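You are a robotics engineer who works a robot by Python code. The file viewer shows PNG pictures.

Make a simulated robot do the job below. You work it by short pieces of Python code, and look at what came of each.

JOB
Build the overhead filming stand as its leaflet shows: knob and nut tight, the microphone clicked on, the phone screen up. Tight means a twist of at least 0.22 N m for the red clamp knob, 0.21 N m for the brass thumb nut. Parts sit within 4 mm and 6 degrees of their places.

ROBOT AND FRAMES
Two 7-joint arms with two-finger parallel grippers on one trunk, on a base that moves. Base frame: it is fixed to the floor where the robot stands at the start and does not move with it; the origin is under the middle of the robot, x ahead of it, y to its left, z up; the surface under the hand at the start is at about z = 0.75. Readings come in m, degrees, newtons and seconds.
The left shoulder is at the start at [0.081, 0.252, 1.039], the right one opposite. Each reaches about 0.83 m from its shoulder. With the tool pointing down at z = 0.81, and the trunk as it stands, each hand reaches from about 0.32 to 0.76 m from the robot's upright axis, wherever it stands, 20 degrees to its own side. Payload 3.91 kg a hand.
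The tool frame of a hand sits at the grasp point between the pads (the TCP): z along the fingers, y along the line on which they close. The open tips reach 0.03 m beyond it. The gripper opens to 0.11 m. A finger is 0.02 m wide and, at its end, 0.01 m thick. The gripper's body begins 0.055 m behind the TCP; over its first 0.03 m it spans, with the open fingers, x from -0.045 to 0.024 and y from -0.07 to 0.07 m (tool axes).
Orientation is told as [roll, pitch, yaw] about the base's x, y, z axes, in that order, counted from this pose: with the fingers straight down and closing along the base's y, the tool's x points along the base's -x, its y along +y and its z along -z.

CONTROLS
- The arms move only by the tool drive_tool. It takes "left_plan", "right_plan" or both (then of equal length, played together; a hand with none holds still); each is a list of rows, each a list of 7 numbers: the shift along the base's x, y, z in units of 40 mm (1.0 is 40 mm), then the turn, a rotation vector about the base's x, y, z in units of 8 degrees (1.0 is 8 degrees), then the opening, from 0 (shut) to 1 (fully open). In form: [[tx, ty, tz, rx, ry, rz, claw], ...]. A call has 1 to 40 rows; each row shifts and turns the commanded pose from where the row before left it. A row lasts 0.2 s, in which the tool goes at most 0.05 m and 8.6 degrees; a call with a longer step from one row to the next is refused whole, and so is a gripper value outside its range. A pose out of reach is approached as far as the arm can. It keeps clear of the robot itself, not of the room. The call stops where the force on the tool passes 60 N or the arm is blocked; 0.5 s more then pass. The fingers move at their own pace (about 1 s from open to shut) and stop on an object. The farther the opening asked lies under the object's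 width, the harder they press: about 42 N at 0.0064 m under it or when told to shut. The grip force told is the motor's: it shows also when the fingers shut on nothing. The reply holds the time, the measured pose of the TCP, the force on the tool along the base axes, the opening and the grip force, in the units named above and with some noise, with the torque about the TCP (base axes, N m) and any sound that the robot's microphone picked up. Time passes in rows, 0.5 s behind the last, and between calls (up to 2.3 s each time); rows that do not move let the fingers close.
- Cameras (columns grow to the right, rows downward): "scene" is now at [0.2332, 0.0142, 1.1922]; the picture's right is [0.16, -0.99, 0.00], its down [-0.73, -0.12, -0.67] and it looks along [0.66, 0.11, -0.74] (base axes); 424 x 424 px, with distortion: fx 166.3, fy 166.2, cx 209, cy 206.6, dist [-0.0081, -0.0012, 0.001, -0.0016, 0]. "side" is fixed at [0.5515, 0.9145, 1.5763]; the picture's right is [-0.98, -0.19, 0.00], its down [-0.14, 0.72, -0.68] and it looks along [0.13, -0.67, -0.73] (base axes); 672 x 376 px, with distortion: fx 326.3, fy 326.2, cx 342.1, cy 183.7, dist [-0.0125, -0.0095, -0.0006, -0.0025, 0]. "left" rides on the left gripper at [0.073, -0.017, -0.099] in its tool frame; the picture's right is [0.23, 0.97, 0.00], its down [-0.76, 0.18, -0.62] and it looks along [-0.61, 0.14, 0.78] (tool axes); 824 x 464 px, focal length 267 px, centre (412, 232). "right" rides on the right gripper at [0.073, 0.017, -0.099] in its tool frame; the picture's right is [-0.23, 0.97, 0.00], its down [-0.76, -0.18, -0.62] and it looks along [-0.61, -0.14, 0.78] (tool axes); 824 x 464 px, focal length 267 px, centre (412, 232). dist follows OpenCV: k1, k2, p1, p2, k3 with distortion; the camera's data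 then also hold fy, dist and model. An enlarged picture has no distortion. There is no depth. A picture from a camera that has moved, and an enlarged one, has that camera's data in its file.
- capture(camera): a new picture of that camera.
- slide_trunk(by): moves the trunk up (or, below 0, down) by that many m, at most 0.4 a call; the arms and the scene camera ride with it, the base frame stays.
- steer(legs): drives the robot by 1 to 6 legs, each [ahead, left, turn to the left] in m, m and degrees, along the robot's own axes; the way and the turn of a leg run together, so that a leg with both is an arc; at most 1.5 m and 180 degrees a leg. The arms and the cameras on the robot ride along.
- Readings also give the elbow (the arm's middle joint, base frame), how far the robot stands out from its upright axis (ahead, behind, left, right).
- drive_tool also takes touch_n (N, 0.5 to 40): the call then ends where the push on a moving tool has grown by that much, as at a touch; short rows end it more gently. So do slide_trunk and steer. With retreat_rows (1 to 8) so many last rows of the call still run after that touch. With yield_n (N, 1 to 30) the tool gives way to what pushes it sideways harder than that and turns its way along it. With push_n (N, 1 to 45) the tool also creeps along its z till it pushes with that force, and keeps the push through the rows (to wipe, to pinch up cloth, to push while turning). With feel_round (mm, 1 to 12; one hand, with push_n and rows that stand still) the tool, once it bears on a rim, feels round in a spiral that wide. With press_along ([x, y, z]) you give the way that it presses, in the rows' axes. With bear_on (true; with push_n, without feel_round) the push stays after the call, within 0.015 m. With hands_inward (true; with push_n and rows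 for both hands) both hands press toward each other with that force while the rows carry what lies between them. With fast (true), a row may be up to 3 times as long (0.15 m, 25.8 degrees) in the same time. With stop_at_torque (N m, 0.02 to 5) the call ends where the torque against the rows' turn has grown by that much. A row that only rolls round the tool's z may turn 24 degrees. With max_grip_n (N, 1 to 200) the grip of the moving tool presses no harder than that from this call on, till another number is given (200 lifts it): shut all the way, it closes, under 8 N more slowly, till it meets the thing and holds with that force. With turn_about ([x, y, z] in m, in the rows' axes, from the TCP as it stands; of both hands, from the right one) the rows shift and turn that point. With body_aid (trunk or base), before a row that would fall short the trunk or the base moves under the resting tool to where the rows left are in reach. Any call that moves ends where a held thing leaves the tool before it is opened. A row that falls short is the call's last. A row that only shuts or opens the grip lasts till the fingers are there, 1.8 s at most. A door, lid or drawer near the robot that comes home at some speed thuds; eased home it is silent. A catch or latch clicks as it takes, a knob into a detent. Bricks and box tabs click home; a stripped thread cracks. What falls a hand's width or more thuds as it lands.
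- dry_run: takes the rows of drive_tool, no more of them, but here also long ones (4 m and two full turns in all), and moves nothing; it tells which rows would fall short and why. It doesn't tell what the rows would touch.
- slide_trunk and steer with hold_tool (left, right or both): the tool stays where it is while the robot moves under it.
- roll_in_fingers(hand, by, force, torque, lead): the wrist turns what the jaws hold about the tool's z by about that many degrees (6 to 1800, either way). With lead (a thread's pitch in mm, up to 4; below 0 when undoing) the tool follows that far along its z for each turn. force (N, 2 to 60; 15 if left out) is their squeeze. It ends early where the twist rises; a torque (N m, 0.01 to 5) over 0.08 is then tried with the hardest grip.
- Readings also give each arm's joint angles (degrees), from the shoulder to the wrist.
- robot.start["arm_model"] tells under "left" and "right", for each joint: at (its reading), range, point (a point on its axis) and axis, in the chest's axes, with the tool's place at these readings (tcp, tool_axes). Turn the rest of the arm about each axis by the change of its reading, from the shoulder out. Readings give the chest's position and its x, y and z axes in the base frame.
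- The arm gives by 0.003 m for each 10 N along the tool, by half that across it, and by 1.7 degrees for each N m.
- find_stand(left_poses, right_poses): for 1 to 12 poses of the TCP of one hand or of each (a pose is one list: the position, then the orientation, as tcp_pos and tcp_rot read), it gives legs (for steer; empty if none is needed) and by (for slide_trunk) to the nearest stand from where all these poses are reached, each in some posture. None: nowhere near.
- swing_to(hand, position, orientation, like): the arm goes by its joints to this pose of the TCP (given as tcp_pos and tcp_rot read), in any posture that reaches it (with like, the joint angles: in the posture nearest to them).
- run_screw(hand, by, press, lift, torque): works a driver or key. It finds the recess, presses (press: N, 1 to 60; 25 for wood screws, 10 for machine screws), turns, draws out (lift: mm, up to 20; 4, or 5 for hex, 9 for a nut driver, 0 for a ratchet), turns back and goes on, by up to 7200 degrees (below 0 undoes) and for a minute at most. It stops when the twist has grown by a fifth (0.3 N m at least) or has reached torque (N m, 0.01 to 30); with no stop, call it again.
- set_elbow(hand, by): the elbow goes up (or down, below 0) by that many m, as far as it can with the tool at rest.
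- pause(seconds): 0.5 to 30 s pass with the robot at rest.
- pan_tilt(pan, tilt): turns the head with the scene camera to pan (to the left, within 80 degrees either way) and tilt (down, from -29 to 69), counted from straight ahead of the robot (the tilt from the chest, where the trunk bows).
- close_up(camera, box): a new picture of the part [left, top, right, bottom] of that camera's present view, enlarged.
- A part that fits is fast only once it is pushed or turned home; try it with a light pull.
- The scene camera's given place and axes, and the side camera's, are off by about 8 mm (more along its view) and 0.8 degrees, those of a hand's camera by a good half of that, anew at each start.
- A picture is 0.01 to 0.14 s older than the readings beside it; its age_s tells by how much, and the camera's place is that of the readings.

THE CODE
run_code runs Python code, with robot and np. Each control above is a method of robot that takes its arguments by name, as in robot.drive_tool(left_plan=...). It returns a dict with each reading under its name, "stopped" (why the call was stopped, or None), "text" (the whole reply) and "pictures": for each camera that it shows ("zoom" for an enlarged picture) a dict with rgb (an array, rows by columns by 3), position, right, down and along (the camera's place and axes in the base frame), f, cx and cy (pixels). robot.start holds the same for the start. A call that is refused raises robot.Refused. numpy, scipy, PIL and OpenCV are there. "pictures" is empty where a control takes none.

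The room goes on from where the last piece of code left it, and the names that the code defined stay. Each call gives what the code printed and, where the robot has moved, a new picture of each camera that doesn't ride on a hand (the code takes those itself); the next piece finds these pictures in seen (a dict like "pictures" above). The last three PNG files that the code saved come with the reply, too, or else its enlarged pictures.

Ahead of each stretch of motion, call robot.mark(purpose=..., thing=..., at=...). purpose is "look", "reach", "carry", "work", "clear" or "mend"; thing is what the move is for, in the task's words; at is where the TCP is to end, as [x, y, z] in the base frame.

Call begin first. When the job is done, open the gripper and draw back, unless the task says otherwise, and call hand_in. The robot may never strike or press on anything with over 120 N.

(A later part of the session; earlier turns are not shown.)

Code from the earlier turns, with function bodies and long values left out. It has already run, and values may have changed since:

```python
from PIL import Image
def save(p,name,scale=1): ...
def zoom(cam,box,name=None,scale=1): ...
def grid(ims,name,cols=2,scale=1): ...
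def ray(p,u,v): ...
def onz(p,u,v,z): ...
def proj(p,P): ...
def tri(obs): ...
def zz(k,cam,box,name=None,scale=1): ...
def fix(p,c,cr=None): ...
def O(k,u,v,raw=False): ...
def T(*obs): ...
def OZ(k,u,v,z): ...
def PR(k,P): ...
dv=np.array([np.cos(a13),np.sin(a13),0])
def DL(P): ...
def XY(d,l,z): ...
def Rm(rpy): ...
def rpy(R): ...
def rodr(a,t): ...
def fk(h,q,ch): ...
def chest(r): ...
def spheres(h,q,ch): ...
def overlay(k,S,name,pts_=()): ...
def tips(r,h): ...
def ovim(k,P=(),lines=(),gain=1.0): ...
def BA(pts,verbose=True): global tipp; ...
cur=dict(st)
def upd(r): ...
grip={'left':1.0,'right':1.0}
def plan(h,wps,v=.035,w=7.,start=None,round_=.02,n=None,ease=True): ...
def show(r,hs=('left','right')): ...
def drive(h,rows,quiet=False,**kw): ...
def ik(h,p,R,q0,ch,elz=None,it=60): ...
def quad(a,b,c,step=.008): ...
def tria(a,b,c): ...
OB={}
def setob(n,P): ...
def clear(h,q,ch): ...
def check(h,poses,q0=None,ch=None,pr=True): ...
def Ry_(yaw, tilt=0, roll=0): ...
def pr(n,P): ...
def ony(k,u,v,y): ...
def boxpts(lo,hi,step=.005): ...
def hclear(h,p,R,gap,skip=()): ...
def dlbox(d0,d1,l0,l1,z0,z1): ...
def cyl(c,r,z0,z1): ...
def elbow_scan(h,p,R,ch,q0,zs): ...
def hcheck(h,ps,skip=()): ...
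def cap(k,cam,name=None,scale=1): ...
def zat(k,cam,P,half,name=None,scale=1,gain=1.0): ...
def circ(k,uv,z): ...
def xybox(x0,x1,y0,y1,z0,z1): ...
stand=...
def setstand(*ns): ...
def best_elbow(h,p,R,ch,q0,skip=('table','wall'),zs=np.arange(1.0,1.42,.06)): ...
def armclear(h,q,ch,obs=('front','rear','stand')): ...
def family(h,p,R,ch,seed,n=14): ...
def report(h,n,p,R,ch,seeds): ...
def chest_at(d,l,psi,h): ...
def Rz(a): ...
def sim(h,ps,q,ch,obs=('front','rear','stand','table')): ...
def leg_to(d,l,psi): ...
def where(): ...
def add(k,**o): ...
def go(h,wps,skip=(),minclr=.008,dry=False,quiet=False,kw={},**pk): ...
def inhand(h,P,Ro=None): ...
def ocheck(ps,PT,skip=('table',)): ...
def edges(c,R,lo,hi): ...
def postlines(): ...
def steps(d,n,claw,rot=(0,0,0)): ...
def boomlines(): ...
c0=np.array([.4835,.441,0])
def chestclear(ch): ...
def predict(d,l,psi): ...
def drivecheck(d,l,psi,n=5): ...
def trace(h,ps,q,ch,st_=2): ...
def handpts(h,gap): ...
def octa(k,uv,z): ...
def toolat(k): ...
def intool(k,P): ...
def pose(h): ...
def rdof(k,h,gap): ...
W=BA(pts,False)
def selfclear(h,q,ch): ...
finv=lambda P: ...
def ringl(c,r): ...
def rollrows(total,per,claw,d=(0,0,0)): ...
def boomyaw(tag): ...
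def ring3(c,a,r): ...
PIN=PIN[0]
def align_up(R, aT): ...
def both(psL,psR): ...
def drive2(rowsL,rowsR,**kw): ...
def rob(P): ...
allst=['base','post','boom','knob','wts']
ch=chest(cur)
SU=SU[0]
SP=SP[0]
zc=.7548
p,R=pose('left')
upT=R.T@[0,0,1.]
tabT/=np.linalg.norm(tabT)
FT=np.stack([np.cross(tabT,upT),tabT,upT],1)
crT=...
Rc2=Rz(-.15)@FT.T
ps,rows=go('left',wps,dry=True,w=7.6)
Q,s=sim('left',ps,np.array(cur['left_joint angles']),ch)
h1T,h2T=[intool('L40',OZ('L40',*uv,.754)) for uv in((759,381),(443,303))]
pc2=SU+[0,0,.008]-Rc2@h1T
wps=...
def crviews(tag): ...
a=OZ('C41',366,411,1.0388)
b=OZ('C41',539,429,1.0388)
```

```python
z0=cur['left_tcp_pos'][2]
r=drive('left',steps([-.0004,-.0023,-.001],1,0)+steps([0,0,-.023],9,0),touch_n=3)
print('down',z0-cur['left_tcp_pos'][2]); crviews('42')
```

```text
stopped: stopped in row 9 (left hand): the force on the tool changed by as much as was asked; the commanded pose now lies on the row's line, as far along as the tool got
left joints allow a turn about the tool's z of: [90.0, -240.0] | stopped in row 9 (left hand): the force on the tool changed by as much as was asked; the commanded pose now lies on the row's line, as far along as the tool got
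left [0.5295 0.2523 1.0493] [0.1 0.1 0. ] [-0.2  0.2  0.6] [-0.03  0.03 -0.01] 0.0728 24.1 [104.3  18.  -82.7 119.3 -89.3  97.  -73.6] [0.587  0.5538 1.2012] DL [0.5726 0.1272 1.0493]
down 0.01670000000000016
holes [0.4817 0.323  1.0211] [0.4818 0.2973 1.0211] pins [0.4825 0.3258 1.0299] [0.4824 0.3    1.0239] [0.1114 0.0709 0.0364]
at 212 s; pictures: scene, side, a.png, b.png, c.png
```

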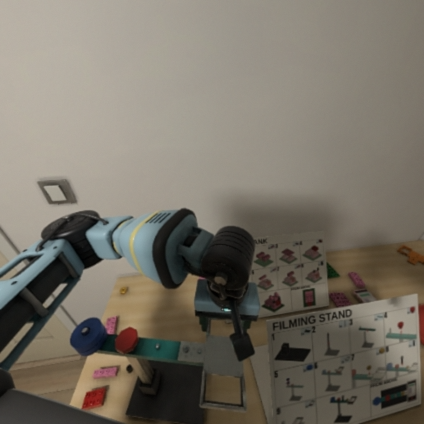

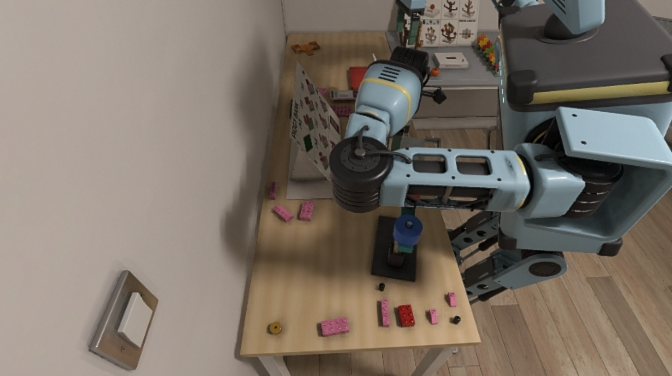

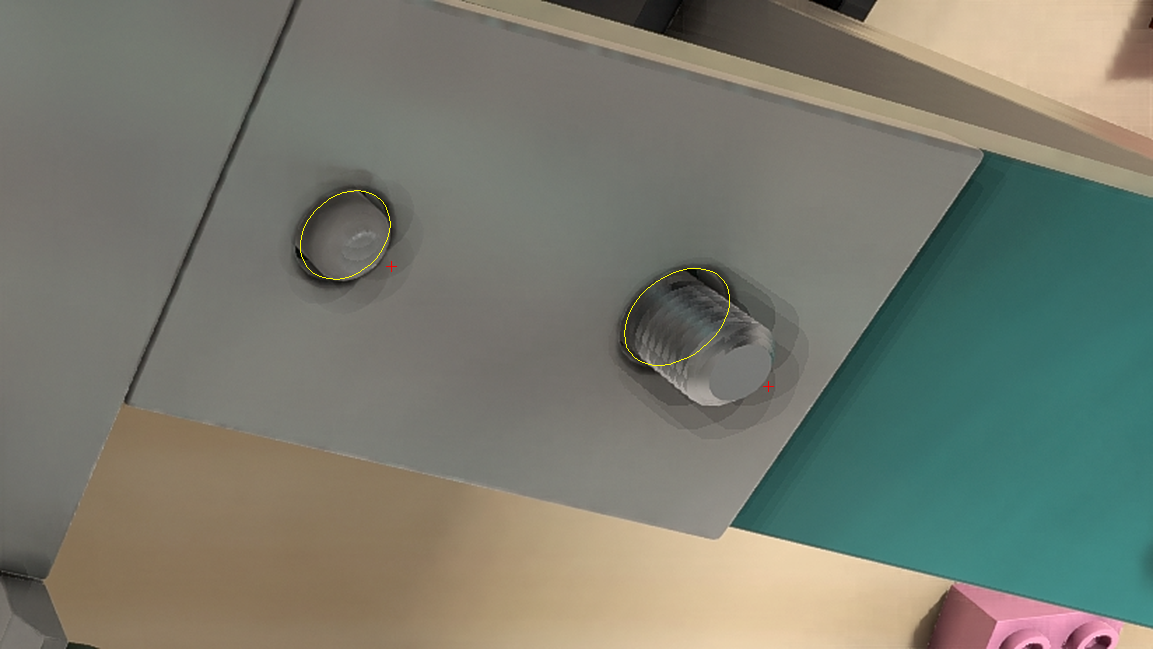

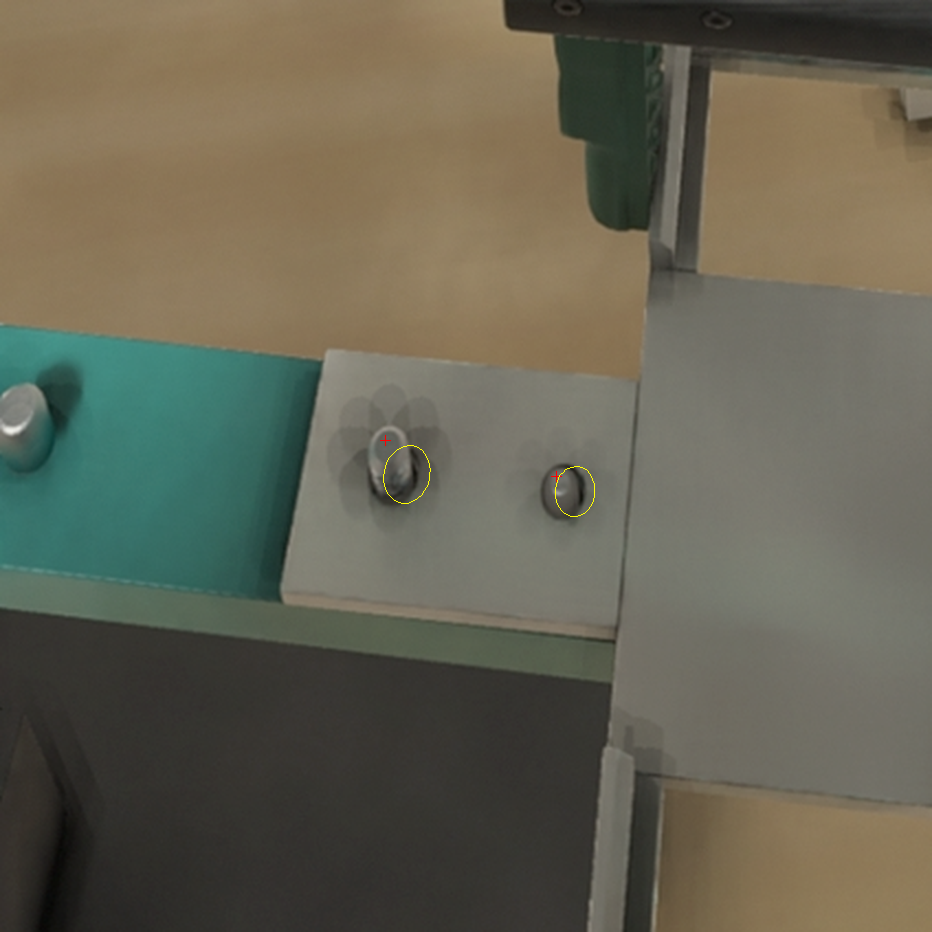

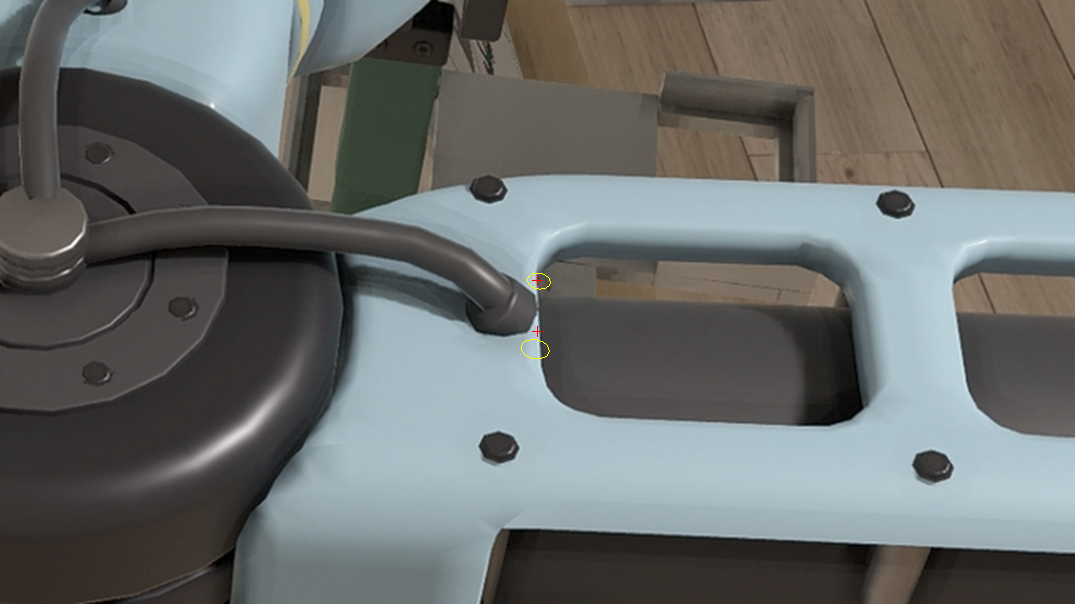

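```python
import inspect
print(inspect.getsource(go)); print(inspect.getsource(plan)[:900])
print(cur['text'])
zat('S300','side',[0.4825,0.30,1.03],0.09,'a.png',scale=1.6)
zat('C300','scene',[0.4825,0.30,1.03],0.09,'b.png',scale=2)
cap('L300','left','c.png',1.3)
print(SU,SP,PIN,c0,W['nut'])
```

```text
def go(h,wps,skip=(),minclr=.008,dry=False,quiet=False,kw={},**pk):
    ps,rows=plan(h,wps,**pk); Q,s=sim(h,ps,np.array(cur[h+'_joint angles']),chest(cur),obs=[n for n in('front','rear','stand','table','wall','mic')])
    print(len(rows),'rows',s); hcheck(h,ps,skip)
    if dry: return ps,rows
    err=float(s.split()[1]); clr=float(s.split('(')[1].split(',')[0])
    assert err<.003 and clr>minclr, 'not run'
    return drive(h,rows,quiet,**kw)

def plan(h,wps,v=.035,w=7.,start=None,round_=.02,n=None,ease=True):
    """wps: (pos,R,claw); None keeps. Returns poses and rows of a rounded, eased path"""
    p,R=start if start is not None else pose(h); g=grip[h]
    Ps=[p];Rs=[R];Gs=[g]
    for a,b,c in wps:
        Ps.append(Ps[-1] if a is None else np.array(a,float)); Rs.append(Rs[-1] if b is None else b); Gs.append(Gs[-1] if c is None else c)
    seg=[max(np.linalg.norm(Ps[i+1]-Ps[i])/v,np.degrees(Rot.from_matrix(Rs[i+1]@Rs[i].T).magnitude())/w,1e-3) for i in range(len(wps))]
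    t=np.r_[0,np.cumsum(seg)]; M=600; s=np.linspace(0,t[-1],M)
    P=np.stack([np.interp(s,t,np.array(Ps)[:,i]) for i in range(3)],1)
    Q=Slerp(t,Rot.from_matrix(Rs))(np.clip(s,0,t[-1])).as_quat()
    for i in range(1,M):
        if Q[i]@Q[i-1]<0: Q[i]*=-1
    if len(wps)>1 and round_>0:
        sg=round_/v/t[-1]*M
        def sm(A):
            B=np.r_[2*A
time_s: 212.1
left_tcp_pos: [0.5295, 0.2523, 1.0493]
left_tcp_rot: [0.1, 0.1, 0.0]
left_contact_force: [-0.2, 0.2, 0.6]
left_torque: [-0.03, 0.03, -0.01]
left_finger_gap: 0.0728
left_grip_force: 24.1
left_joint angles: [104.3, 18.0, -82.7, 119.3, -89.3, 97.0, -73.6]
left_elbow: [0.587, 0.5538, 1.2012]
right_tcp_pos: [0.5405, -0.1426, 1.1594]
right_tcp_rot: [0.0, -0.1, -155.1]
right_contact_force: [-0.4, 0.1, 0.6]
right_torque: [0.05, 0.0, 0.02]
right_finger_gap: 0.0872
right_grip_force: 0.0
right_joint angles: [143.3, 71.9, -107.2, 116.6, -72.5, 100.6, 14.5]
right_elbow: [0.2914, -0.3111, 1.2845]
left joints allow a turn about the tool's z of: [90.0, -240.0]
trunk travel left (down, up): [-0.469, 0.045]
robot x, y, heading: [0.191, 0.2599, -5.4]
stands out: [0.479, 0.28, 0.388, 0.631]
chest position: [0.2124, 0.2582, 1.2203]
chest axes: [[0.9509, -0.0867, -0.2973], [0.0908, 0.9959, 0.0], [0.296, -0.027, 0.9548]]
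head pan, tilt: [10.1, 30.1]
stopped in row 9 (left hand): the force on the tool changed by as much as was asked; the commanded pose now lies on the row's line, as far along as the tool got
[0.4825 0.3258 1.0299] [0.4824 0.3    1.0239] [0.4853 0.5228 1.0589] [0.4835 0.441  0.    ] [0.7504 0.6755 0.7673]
at 212 s; pictures: a.png, b.png, c.png
```

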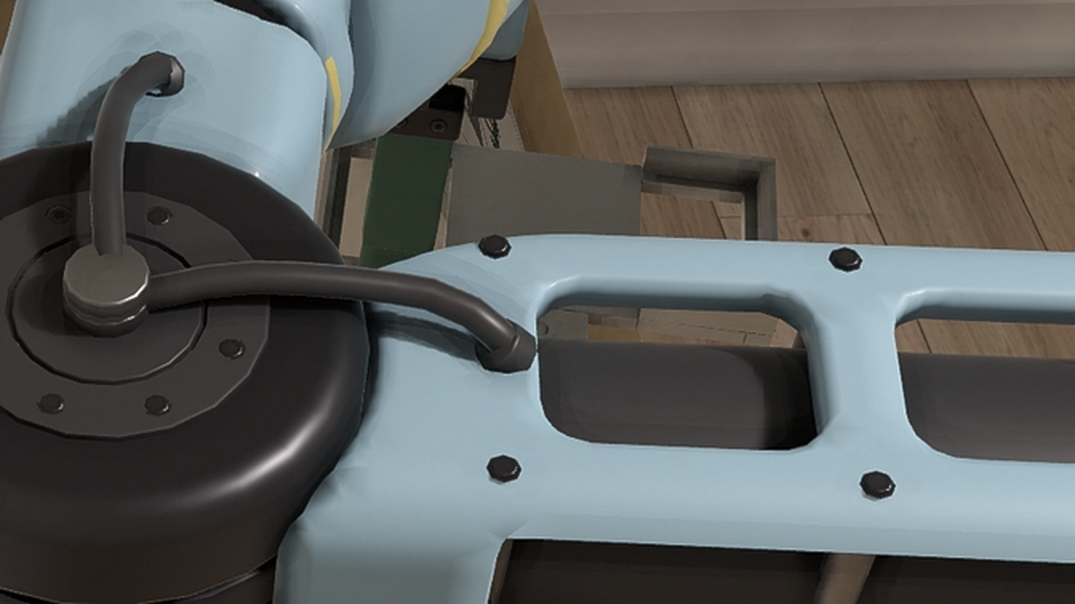

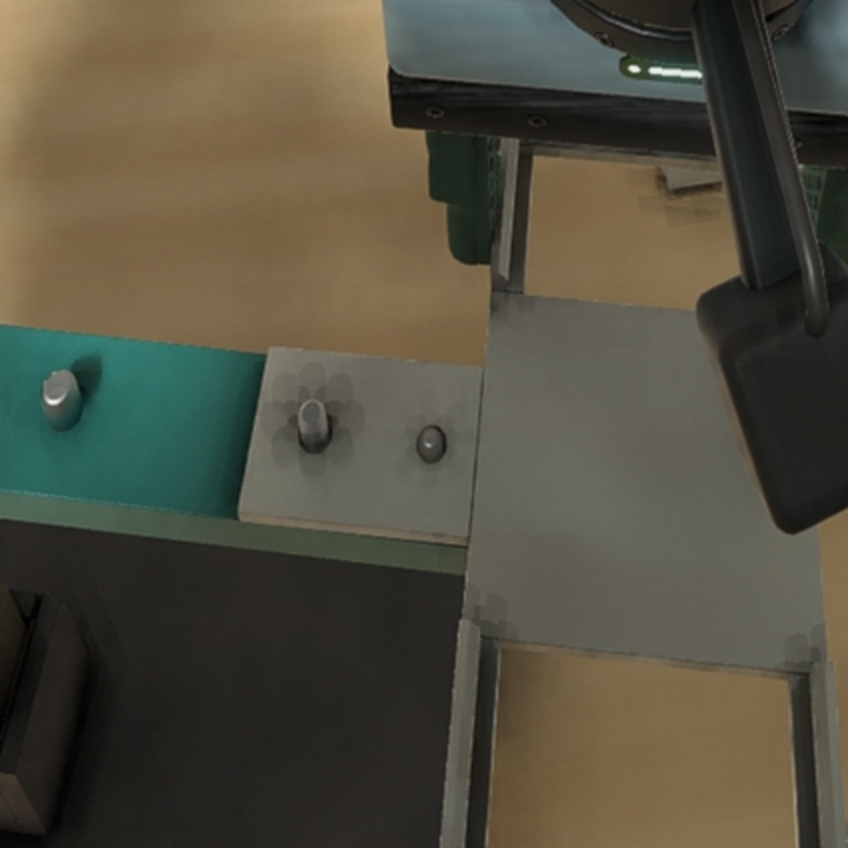

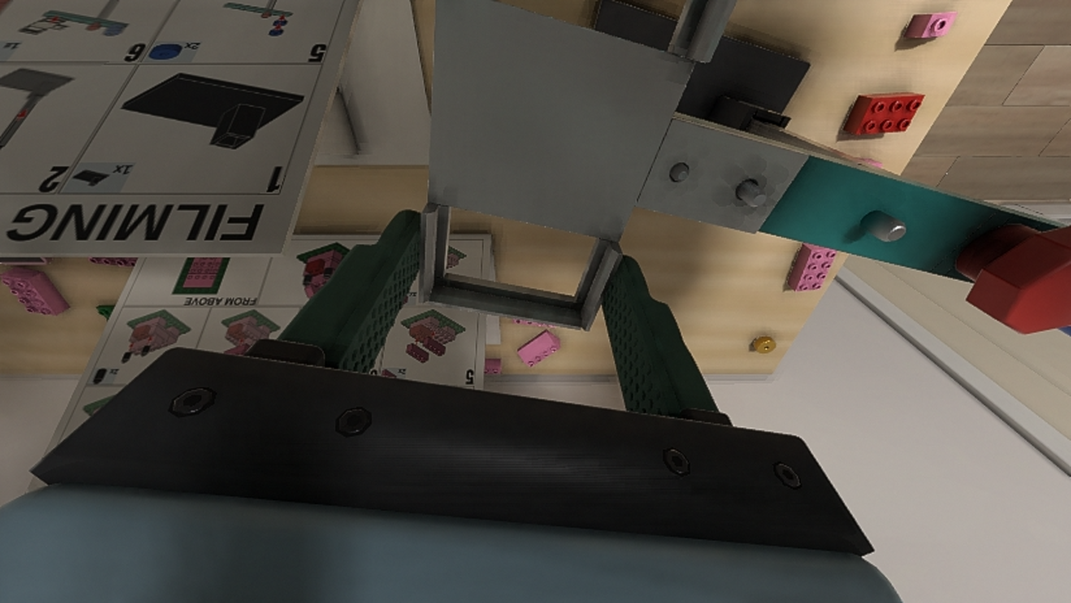

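```python
for k,v in stand.items():
    v=np.array(v); print(k,v.min(0).round(3),v.max(0).round(3))
print(allst)
zat('S301','side',W['nut'],0.04,None,scale=1)
zat('L301','left',W['nut'],0.04,None,scale=1)
zat('C301','scene',W['nut'],0.04,None,scale=1)
grid([ovim('S301',[W['nut']]),ovim('L301',[W['nut']]),ovim('C301',[W['nut']])],'a.png',cols=2)
cap('S302','side','b.png',2)
cap('C302','scene','c.png',2)
```

```text
base [0.425 0.291 0.752] [0.543 0.49  0.824]
post [0.472 0.43  0.824] [0.494 0.452 1.025]
boom [0.468 0.225 0.992] [0.498 0.549 1.058]
knob [0.464 0.421 1.014] [0.503 0.461 1.044]
wts [0.459 0.496 1.015] [0.512 0.55  1.052]
cradle [0.414 0.205 1.014] [0.554 0.281 1.034]
w2 [0.459 0.496 1.015] [0.512 0.55  1.034]
['base', 'post', 'boom', 'knob', 'wts']
at 212 s; pictures: a.png, b.png, c.png
```

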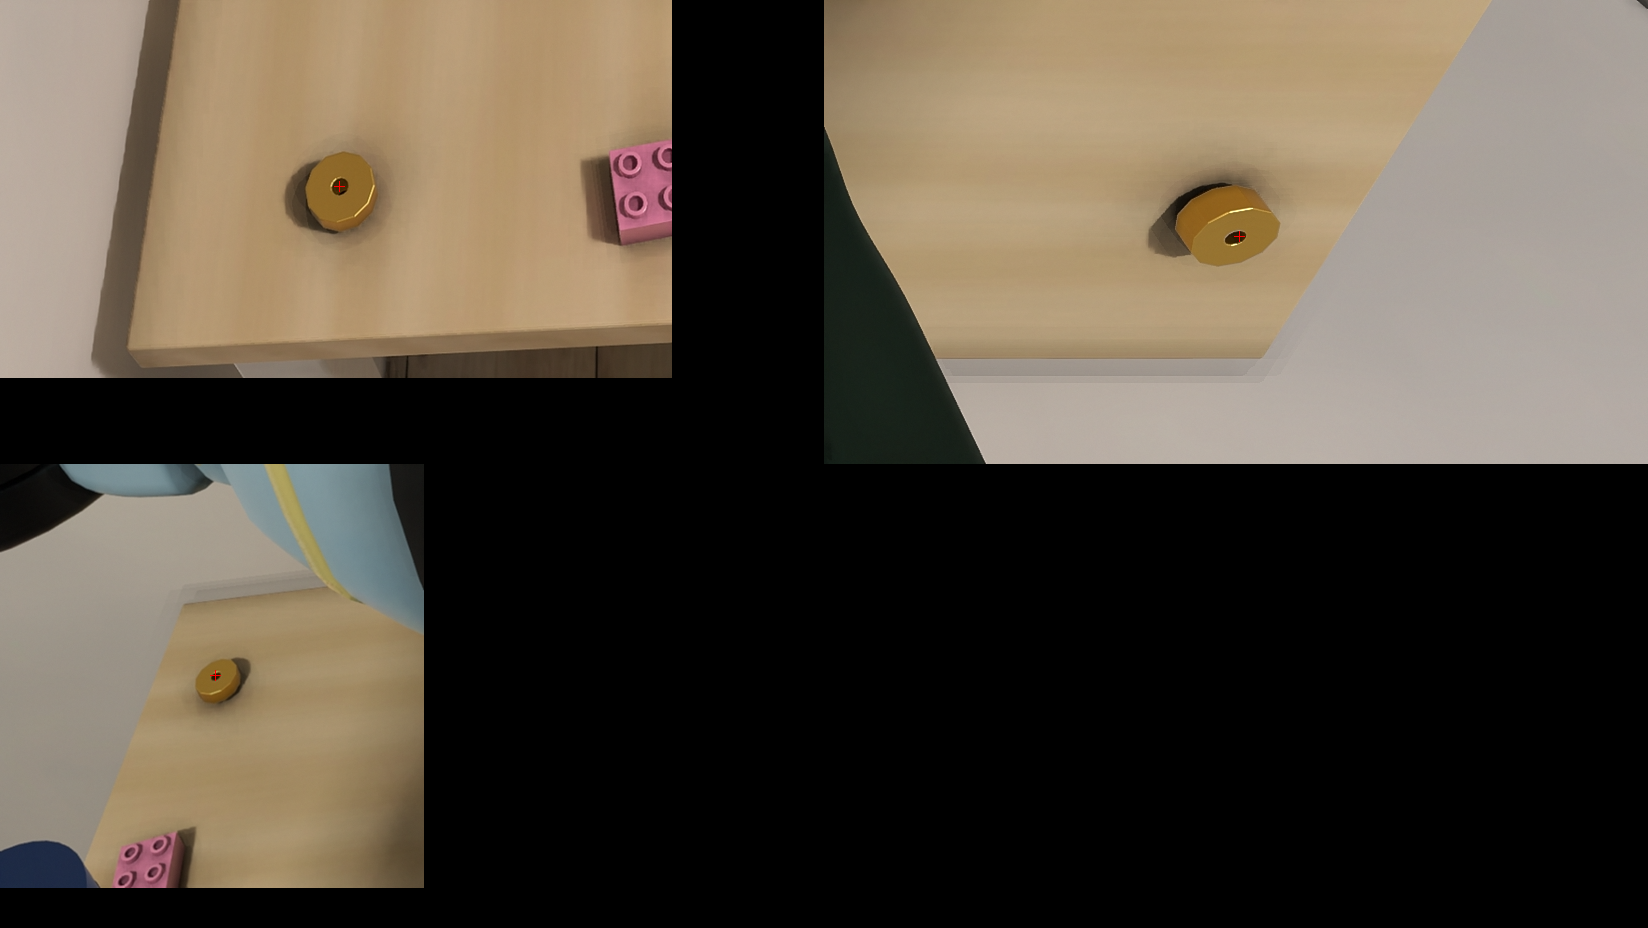

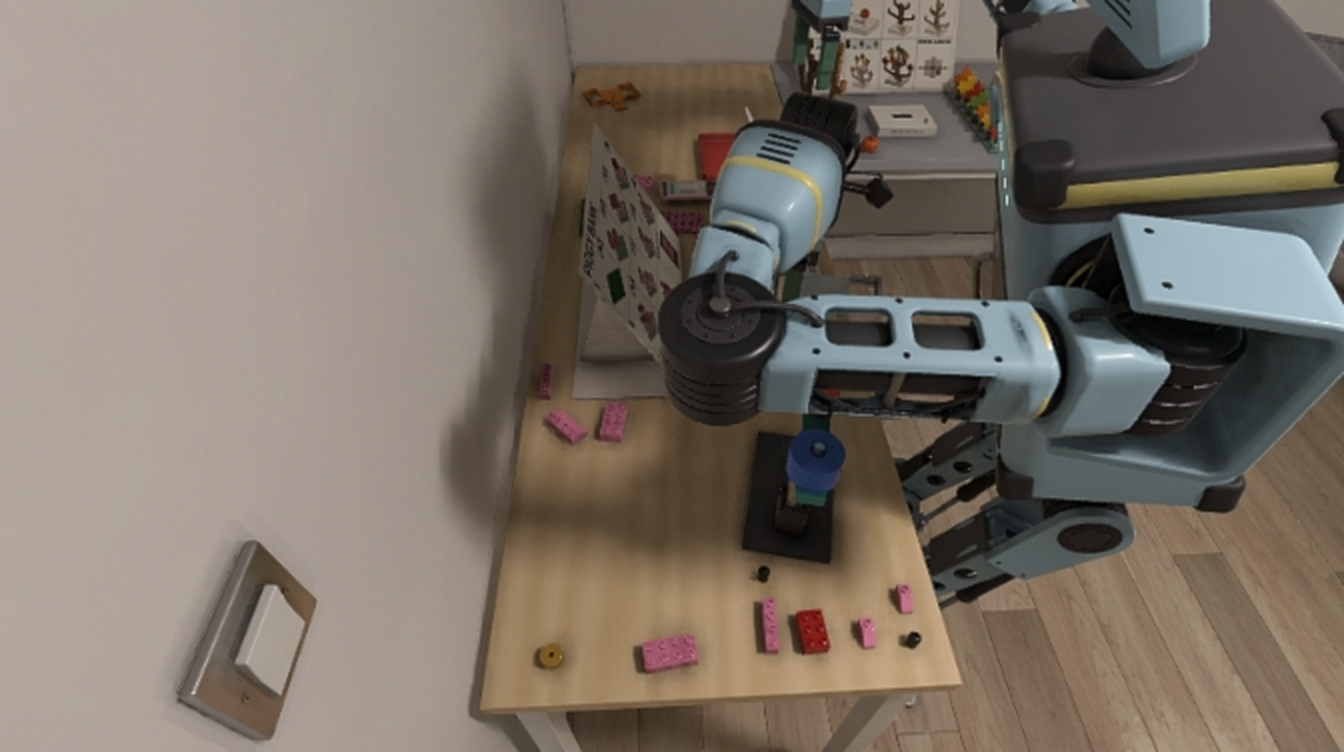

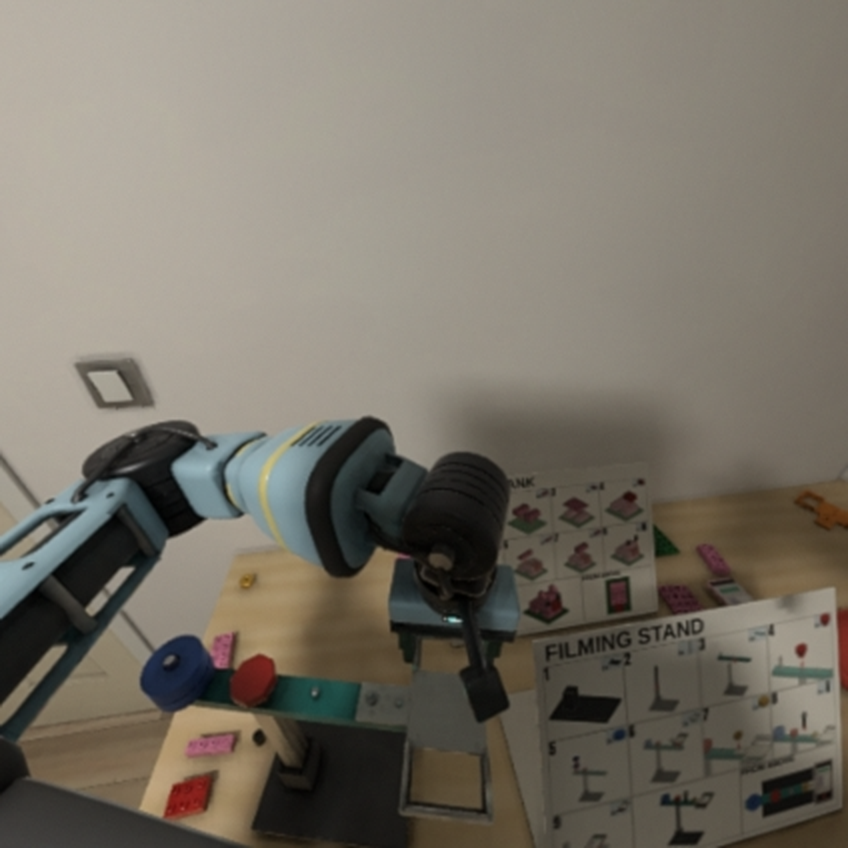

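```python
sw,e=T(('S302',268,642),('C302',110,385)) if True else None
print(sw,e,DL(sw))
def crop(k,box,s,gain=1.0,P=(),lines=()):
    a=ovim(k,P,lines,gain); im=Image.fromarray(a).crop(box); return np.array(im.resize((im.width*s,im.height*s),Image.LANCZOS))
save(crop('S301',(280,130,400,250),7),'a.png')
save(crop('L301',(320,160,480,280),7),'b.png')
save(crop('C301',(180,180,260,260),10),'c.png')
```

```text
[0.804  0.8266 1.1971] [0.0005, 0.0005] [0.9688 0.6254 1.1971]
at 212 s; pictures: a.png, b.png, c.png
```

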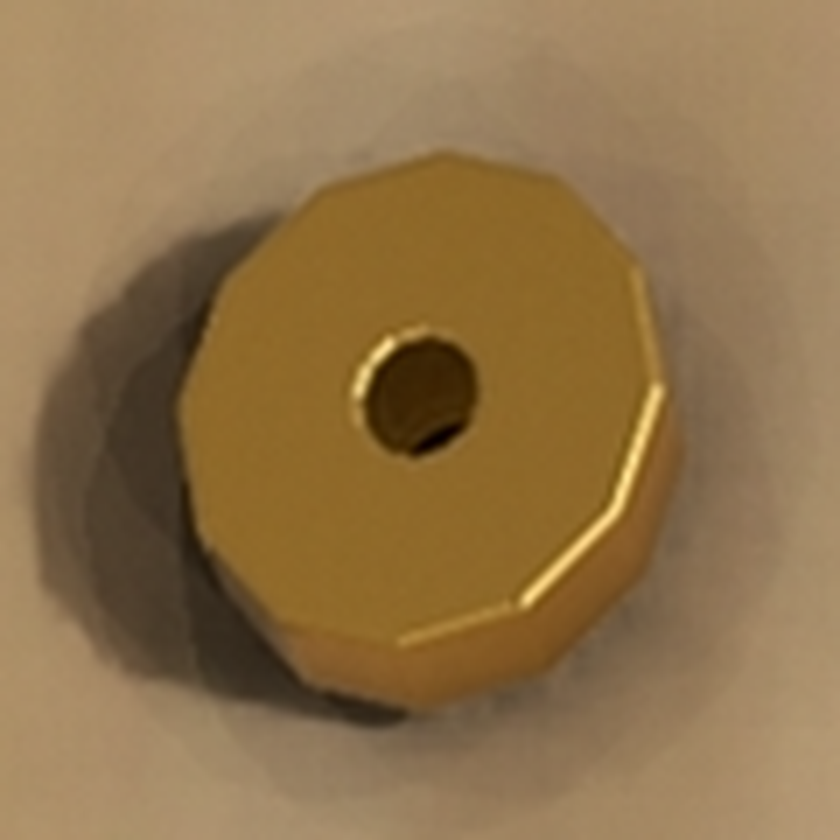

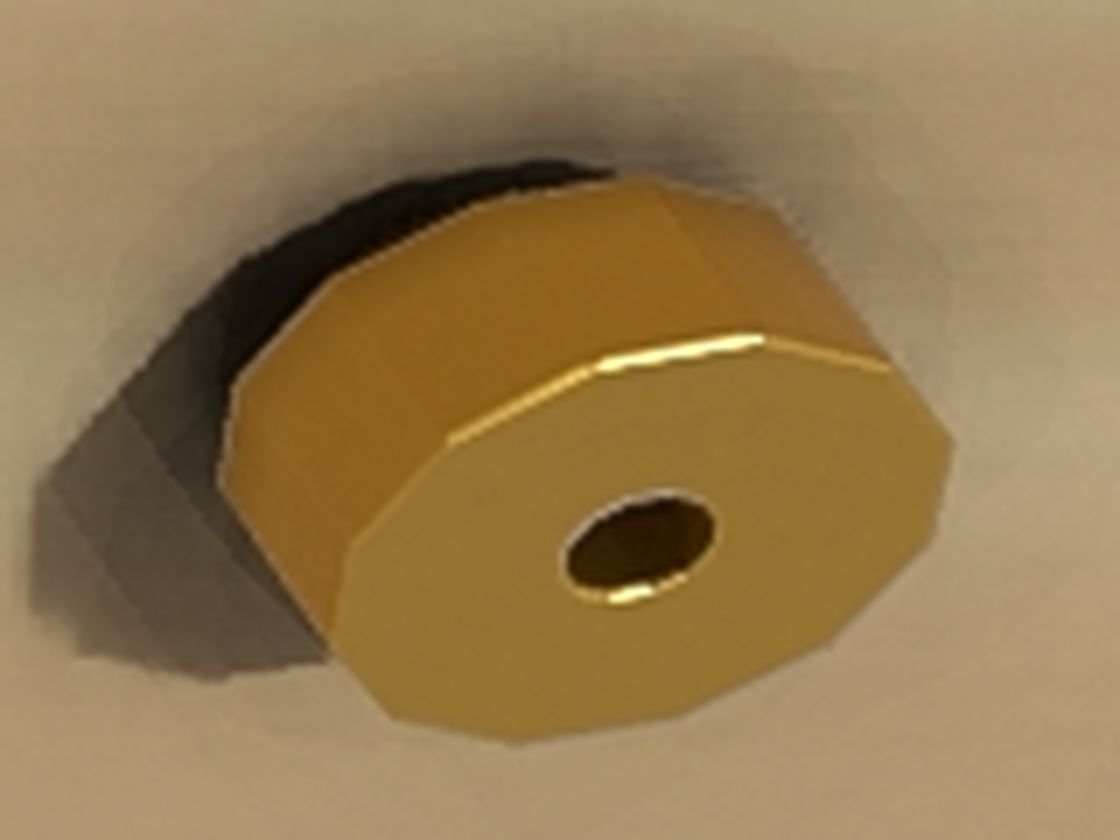

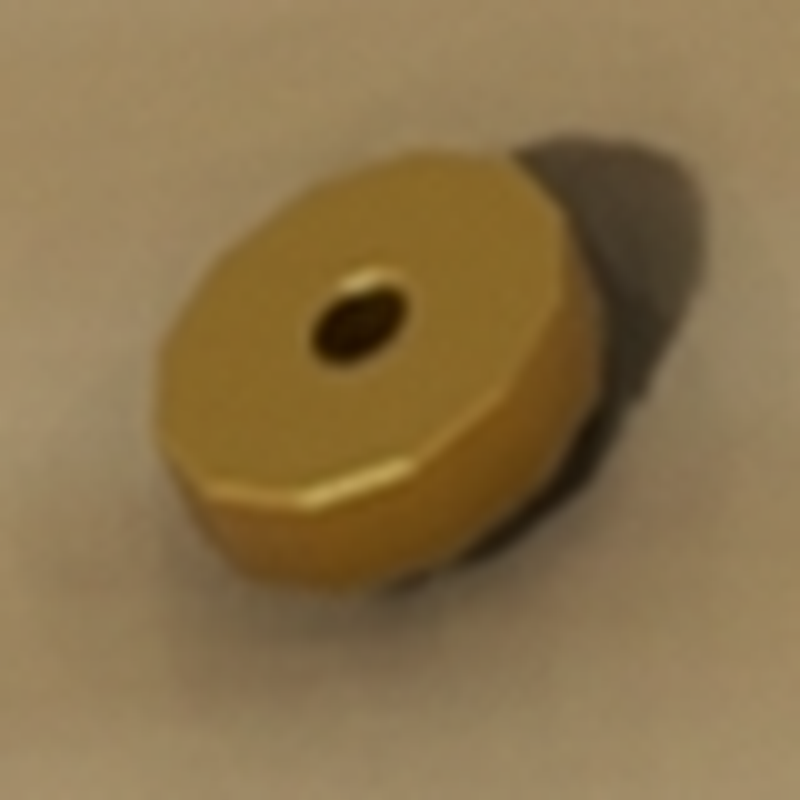

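```python
def un(box,s,pts): return [((x+.5)/s-.5+box[0],(y+.5)/s-.5+box[1]) for x,y in pts]
vs=un((280,130),7,[(447,151),(562,178),(640,270),(663,388),(618,513),(523,604),(400,646),(280,620),(198,528),(178,405),(224,279),(321,189)])
vl=un((320,160),7,[(348,548),(447,440),(598,366),(762,336),(890,368),(955,445),(932,548),(833,646),(683,716),(520,743),(393,718),(328,642)])
hs=un((280,130),7,[(417,392)])[0]; hl=un((320,160),7,[(640,546)])[0]; hc=un((180,180),10,[(358,318)])[0]
P,e=T(('S301',*hs),('L301',*hl),('C301',*hc)); print(P,e); print(T(('S301',*hs),('L301',*hl)),T(('S301',*hs),('C301',*hc)))
for k,v in(('S301',vs),('L301',vl)):
    c,r,e=circ(k,v,0.767); A=[np.degrees(np.arctan2(*(OZ(k,*x,0.767)-c)[[1,0]]))%30 for x in v]; print(k,c,r,e,np.round(A,1))
# wheel height
b=un((320,160),7,[(640,176)])[0]; t=OZ('L301',*vl[3],0.767)
for z in(.752,.754,.756,.758): print(z,(OZ('L301',*b,z)-t).round(4))
```

```text
[0.7509 0.6753 0.7672] [0.0002, 0.0008, 0.0007]
(array([0.7511, 0.6749, 0.7669]), [0.0004, 0.0004]) (array([0.7503, 0.6755, 0.7681]), [0.0001, 0.0001])
S301 [0.7505 0.6753 0.767 ] 0.013873654237850768 0.00013480024157099327 [11.8 12.2 11.4 12.3 12.6 13.5 13.6 13.6 12.6 12.8 12.6 12.9]
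L301 [0.7514 0.6747 0.767 ] 0.013904635575431725 0.0002067133439299651 [14.2 12.8 13.3 13.4 13.1 12.1 12.1 13.2 13.6 12.5 12.9 11.8]
0.752 [ 0.0032  0.0046 -0.015 ]
0.754 [ 0.0017  0.0024 -0.013 ]
0.756 [ 0.0002  0.0002 -0.011 ]
0.758 [-0.0013 -0.0021 -0.009 ]
at 212 s; pictures: none, as the robot has not moved
```

```python
NUT=np.array([0.7507,0.6753,0.7671])
stand['cradle']=np.concatenate([boxpts(np.array([0.4125,0.216,1.015]),np.array([0.5525,0.290,1.021]),.004),boxpts(np.array([0.4125,0.216,1.015]),np.array([0.4525,0.290,1.034]),.004),boxpts(np.array([0.5125,0.216,1.015]),np.array([0.5525,0.290,1.034]),.004),boxpts(np.array([0.4675,0.29,1.015]),np.array([0.4975,0.341,1.021]),.004)])
setstand(*allst,'cradle')
setob('switch',dlbox(0.965,0.98,0.575,0.675,1.15,1.245))
print(list(OB))
ch=chest(cur); q0=np.array(cur['left_joint angles'])
for yaw in(27.8,57.8,87.8):
    R=Ry_(yaw); pg=np.array([NUT[0],NUT[1],0.7868])
    p,R0=pose('left')
    g0=grip['left']; grip['left']=0.8
    ps,rows=plan('left',[(p+[0.005,0,0.06],None,None),([0.64,0.42,1.11],Ry_(yaw*.45),0.6),([0.735,0.64,0.95],Ry_(yaw*.95),.45),(pg+[0,0,0.05],R,0.45),(pg,R,0.45)],round_=.03)
    grip['left']=g0
    Q,s=sim('left',ps,q0,ch,obs=('front','rear','stand','table','wall','switch')); print(yaw,len(rows),s); hcheck('left',ps[2:],skip=('nut',))
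    print([round(fk('left',q,ch)[2][3][2],2) for q in Q])
    report('left','pick',pg,R,ch,[Q[-1]])
    print(clear('left',Q[-1],ch))
```

```text
['front', 'rear', 'wall', 'table', 'mic', 'stand', 'bricks', 'nut', 'switch']
27.8 23 err 0.000 clr (0.042, 'wall', 'wr', 21) margin [61 41 62 25 65 12 38] step 5 end [  78   52  -85   64  -98   66 -134]
hand {'wall': (0.045, 19), 'stand': (0.038, 0)}
[np.float64(1.21), np.float64(1.22), np.float64(1.23), np.float64(1.23), np.float64(1.23), np.float64(1.23), np.float64(1.23), np.float64(1.22), np.float64(1.22), np.float64(1.21), np.float64(1.2), np.float64(1.2), np.float64(1.19), np.float64(1.19), np.float64(1.18), np.float64(1.18), np.float64(1.17), np.float64(1.16), np.float64(1.15), np.float64(1.14), np.float64(1.12), np.float64(1.11), np.float64(1.11)]
   pick 1.18:120 1.15:115 1.11:106 1.06:93 1.02:73 0.98:37 best [ 105   45 -137   64  -65   46 -138]
{'front': (0.434, 'sh'), 'rear': (0.348, 'wr'), 'wall': (0.042, 'wr'), 'table': (0.086, 'body'), 'mic': (0.935, 'sh'), 'stand': (0.106, 'up'), 'bricks': (0.252, 'body'), 'nut': (0.068, 'body'), 'switch': (0.141, 'fore')}
57.8 23 err 0.000 clr (0.089, 'switch', 'wr', 17) margin [61 41 62 25 66 12 68] step 5 end [  78   52  -85   64  -98   66 -104]
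hand {'wall': (0.034, 19), 'stand': (0.038, 0)}
[np.float64(1.21), np.float64(1.22), np.float64(1.23), np.float64(1.23), np.float64(1.23), np.float64(1.23), np.float64(1.23), np.float64(1.22), np.float64(1.22), np.float64(1.21), np.float64(1.21), np.float64(1.2), np.float64(1.19), np.float64(1.19), np.float64(1.18), np.float64(1.18), np.float64(1.17), np.float64(1.16), np.float64(1.15), np.float64(1.14), np.float64(1.13), np.float64(1.11), np.float64(1.11)]
   pick 1.18:120 1.15:115 1.11:106 1.06:93 1.02:73 0.98:38 best [ 105   45 -138   64  -64   46 -108]
{'front': (0.434, 'sh'), 'rear': (0.321, 'cam'), 'wall': (0.027, 'body'), 'table': (0.086, 'body'), 'mic': (0.935, 'sh'), 'stand': (0.106, 'up'), 'bricks': (0.246, 'cam'), 'nut': (0.068, 'body'), 'switch': (0.14, 'fore')}
87.8 23 err 0.000 clr (0.089, 'switch', 'wr', 17) margin [61 41 61 25 66 12 98] step 5 end [ 79  52 -86  64 -98  66 -74]
hand {'wall': (0.031, 19), 'stand': (0.038, 0)}
[np.float64(1.21), np.float64(1.22), np.float64(1.23), np.float64(1.23), np.float64(1.23), np.float64(1.23), np.float64(1.23), np.float64(1.23), np.float64(1.22), np.float64(1.21), np.float64(1.21), np.float64(1.2), np.float64(1.19), np.float64(1.19), np.float64(1.18), np.float64(1.18), np.float64(1.17), np.float64(1.16), np.float64(1.15), np.float64(1.14), np.float64(1.13), np.float64(1.11), np.float64(1.11)]
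   pick 1.18:120 1.15:115 1.11:106 1.06:93 1.02:74 0.98:39 best [ 105   45 -139   64  -64   46  -78]
{'front': (0.434, 'sh'), 'rear': (0.315, 'cam'), 'wall': (0.02, 'body'), 'table': (0.086, 'body'), 'mic': (0.935, 'sh'), 'stand': (0.106, 'up'), 'bricks': (0.233, 'cam'), 'nut': (0.068, 'body'), 'switch': (0.14, 'fore')}
at 212 s; pictures: none, as the robot has not moved
```

```python
yaw=27.8; Rn=Ry_(yaw); pg=np.array([NUT[0],NUT[1],0.7868])
p,R0=pose('left')
robot.mark(purpose='clear',thing='white cradle',at=[float(p[0]),float(p[1]),float(p[2]+0.06)])
r=drive('left',[[0,0,0,0,0,0,0.80]],max_grip_n=200)
zat('C303','scene',[0.4825,0.28,1.03],0.09,'a.png',scale=2)
robot.mark(purpose='reach',thing='brass thumb nut',at=[float(x) for x in pg])
r=go('left',[(p+[0.0,0,0.035],None,0.8),(p+[0.01,0.005,0.07],None,0.8),([0.64,0.42,1.11],Ry_(yaw*.45),0.6),([0.735,0.64,0.95],Ry_(yaw*.95),.42),(pg+[0,0,0.04],Rn,0.42)],skip=('nut',),round_=.022)
zat('L304','left',NUT,0.035,'b.png',scale=1.3)
zat('S304','side',NUT+[0,0,.02],0.06,'c.png',scale=1.5)
```

```text
stopped: None
left joints allow a turn about the tool's z of: [90.0, -240.0]
left [0.5295 0.2523 1.0492] [0.  0.1 0. ] [-0.8  0.4  0.1] [0.02 0.03 0.  ] 0.0879 0.1 [104.3  18.  -82.7 119.3 -89.3  97.  -73.6] [0.587  0.5538 1.2012] DL [0.5726 0.1272 1.0492]
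22 rows err 0.000 clr (0.041, 'wall', 'wr', 21) margin [60 41 63 25 65 11 40] step 5 end [  81   55  -84   69  -99   71 -132]
hand {'front': (0.047, 0), 'wall': (0.044, 21), 'stand': (0.005, 0)}
stopped: None
left joints allow a turn about the tool's z of: [40.0, -300.0]
left [0.7522 0.6754 0.8263] [ 0.3  0.1 27.5] [ 0.3 -1.   0. ] [ 0.    0.   -0.01] 0.0469 0.0 [  83.6   55.3  -87.2   69.1  -97.    69.8 -132.6] [0.4756 0.7438 1.1282] DL [0.8844 0.4897 0.8263]
at 217 s; pictures: scene, side, a.png, b.png, c.png
```

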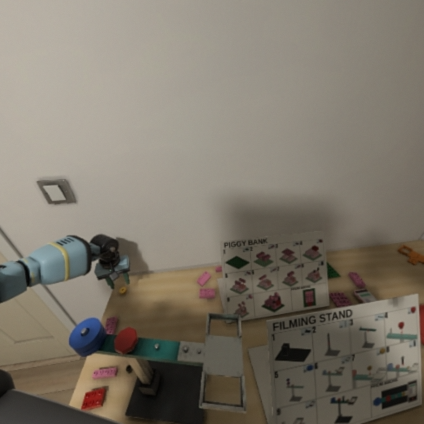

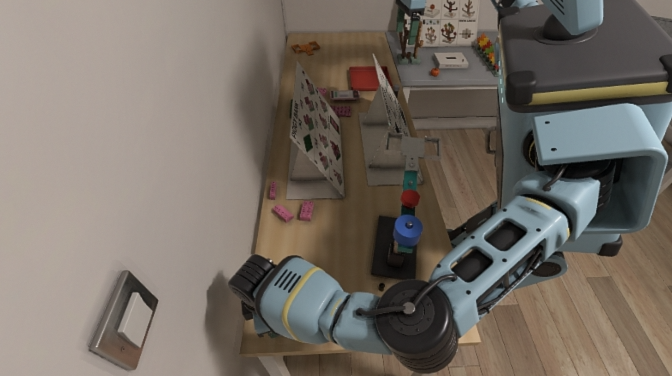

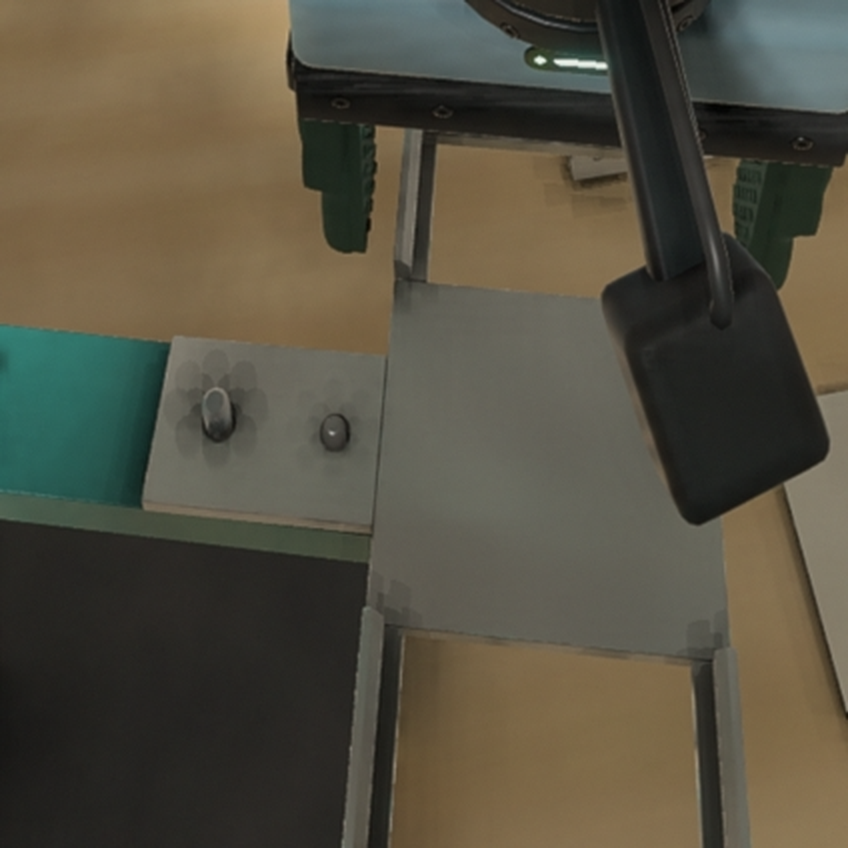

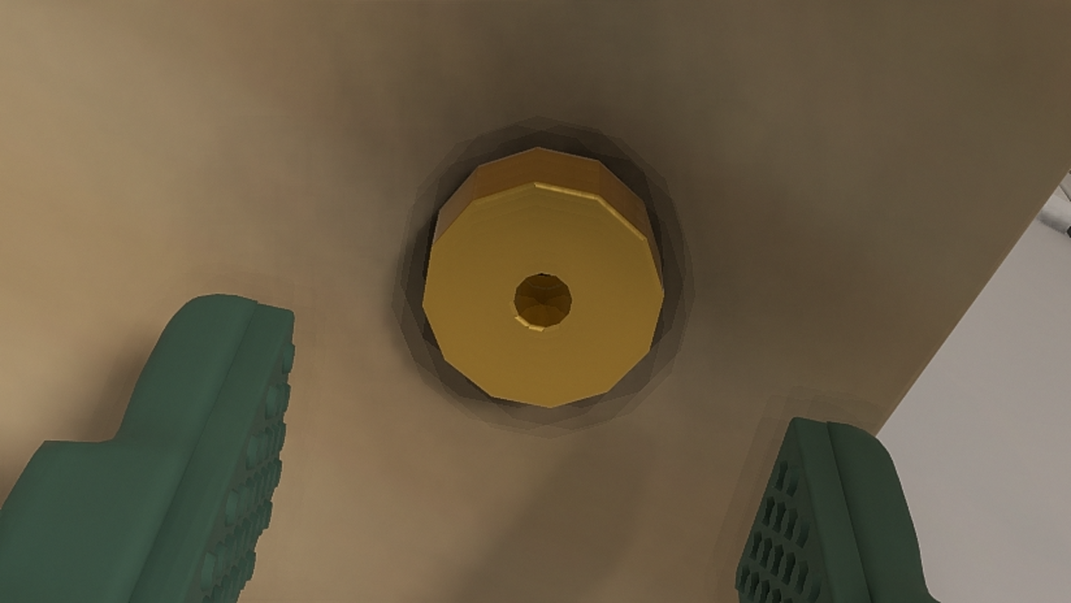

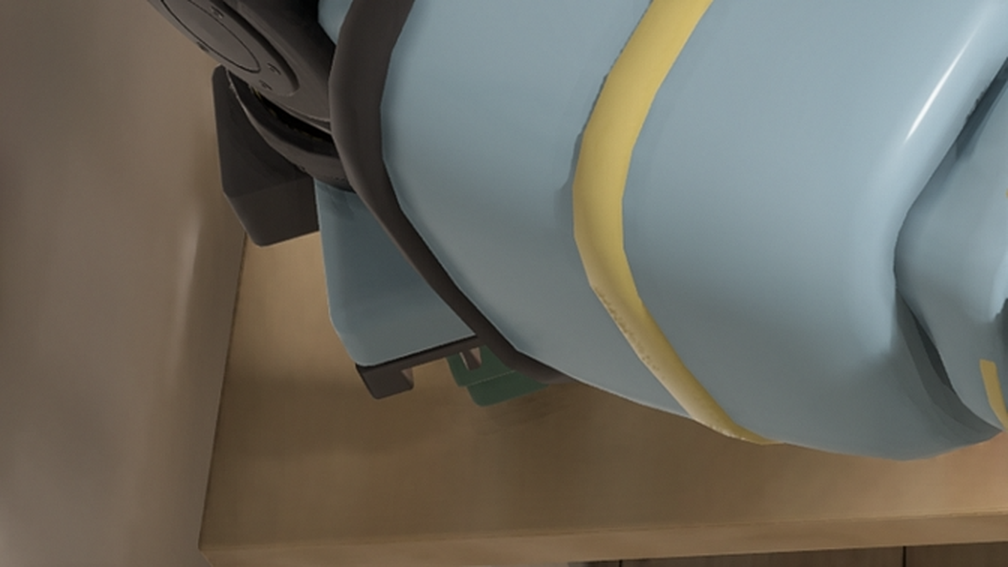

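```python
vv=[(535,183),(598,195),(646,239),(664,294),(650,351),(609,391),(551,407),(492,399),(445,361),(423,304),(431,247),(472,201)]
for z in(0.765,0.767,0.769):
    c,r_,e=circ('L304',vv,z); print(z,c,r_,e,intool('L304',c))
c,r_,e=circ('L304',vv,.767); print(np.round([np.degrees(np.arctan2(*(OZ('L304',*x,0.767)-c)[[1,0]]))%30 for x in vv],1))
p,R=pose('left'); print(p,rpy(R))
zat('S305','side',[0.4825,0.315,1.025],0.03,None,scale=1.6); zat('C305','scene',[0.4825,0.315,1.025],0.03,None,scale=2.2)
save(ovim('S305',[SU,SP],gain=1.3),'a.png'); save(ovim('C305',[SU,SP],gain=1.3),'b.png')
zat('C306','scene',NUT,0.05,'c.png',scale=2)
```

```text
0.765 [0.7508 0.6759 0.765 ] 0.014209678983520702 0.0002223236135255706 [0.0006 0.0001 0.0624]
0.767 [0.7501 0.6754 0.767 ] 0.014027018289135215 0.00021946571750820418 [ 0.0016 -0.      0.0604]
0.769 [0.7493 0.6748 0.769 ] 0.013844357594819208 0.00021660782143684103 [ 0.0025 -0.0001  0.0584]
[12.8 13.7 13.1 14.2 13.9 14.3 13.5 13.8 13.5 12.  12.7 13. ]
[0.7519 0.6759 0.8274] [ 0.2794  0.2992 27.5724]
at 217 s; pictures: a.png, b.png, c.png
```

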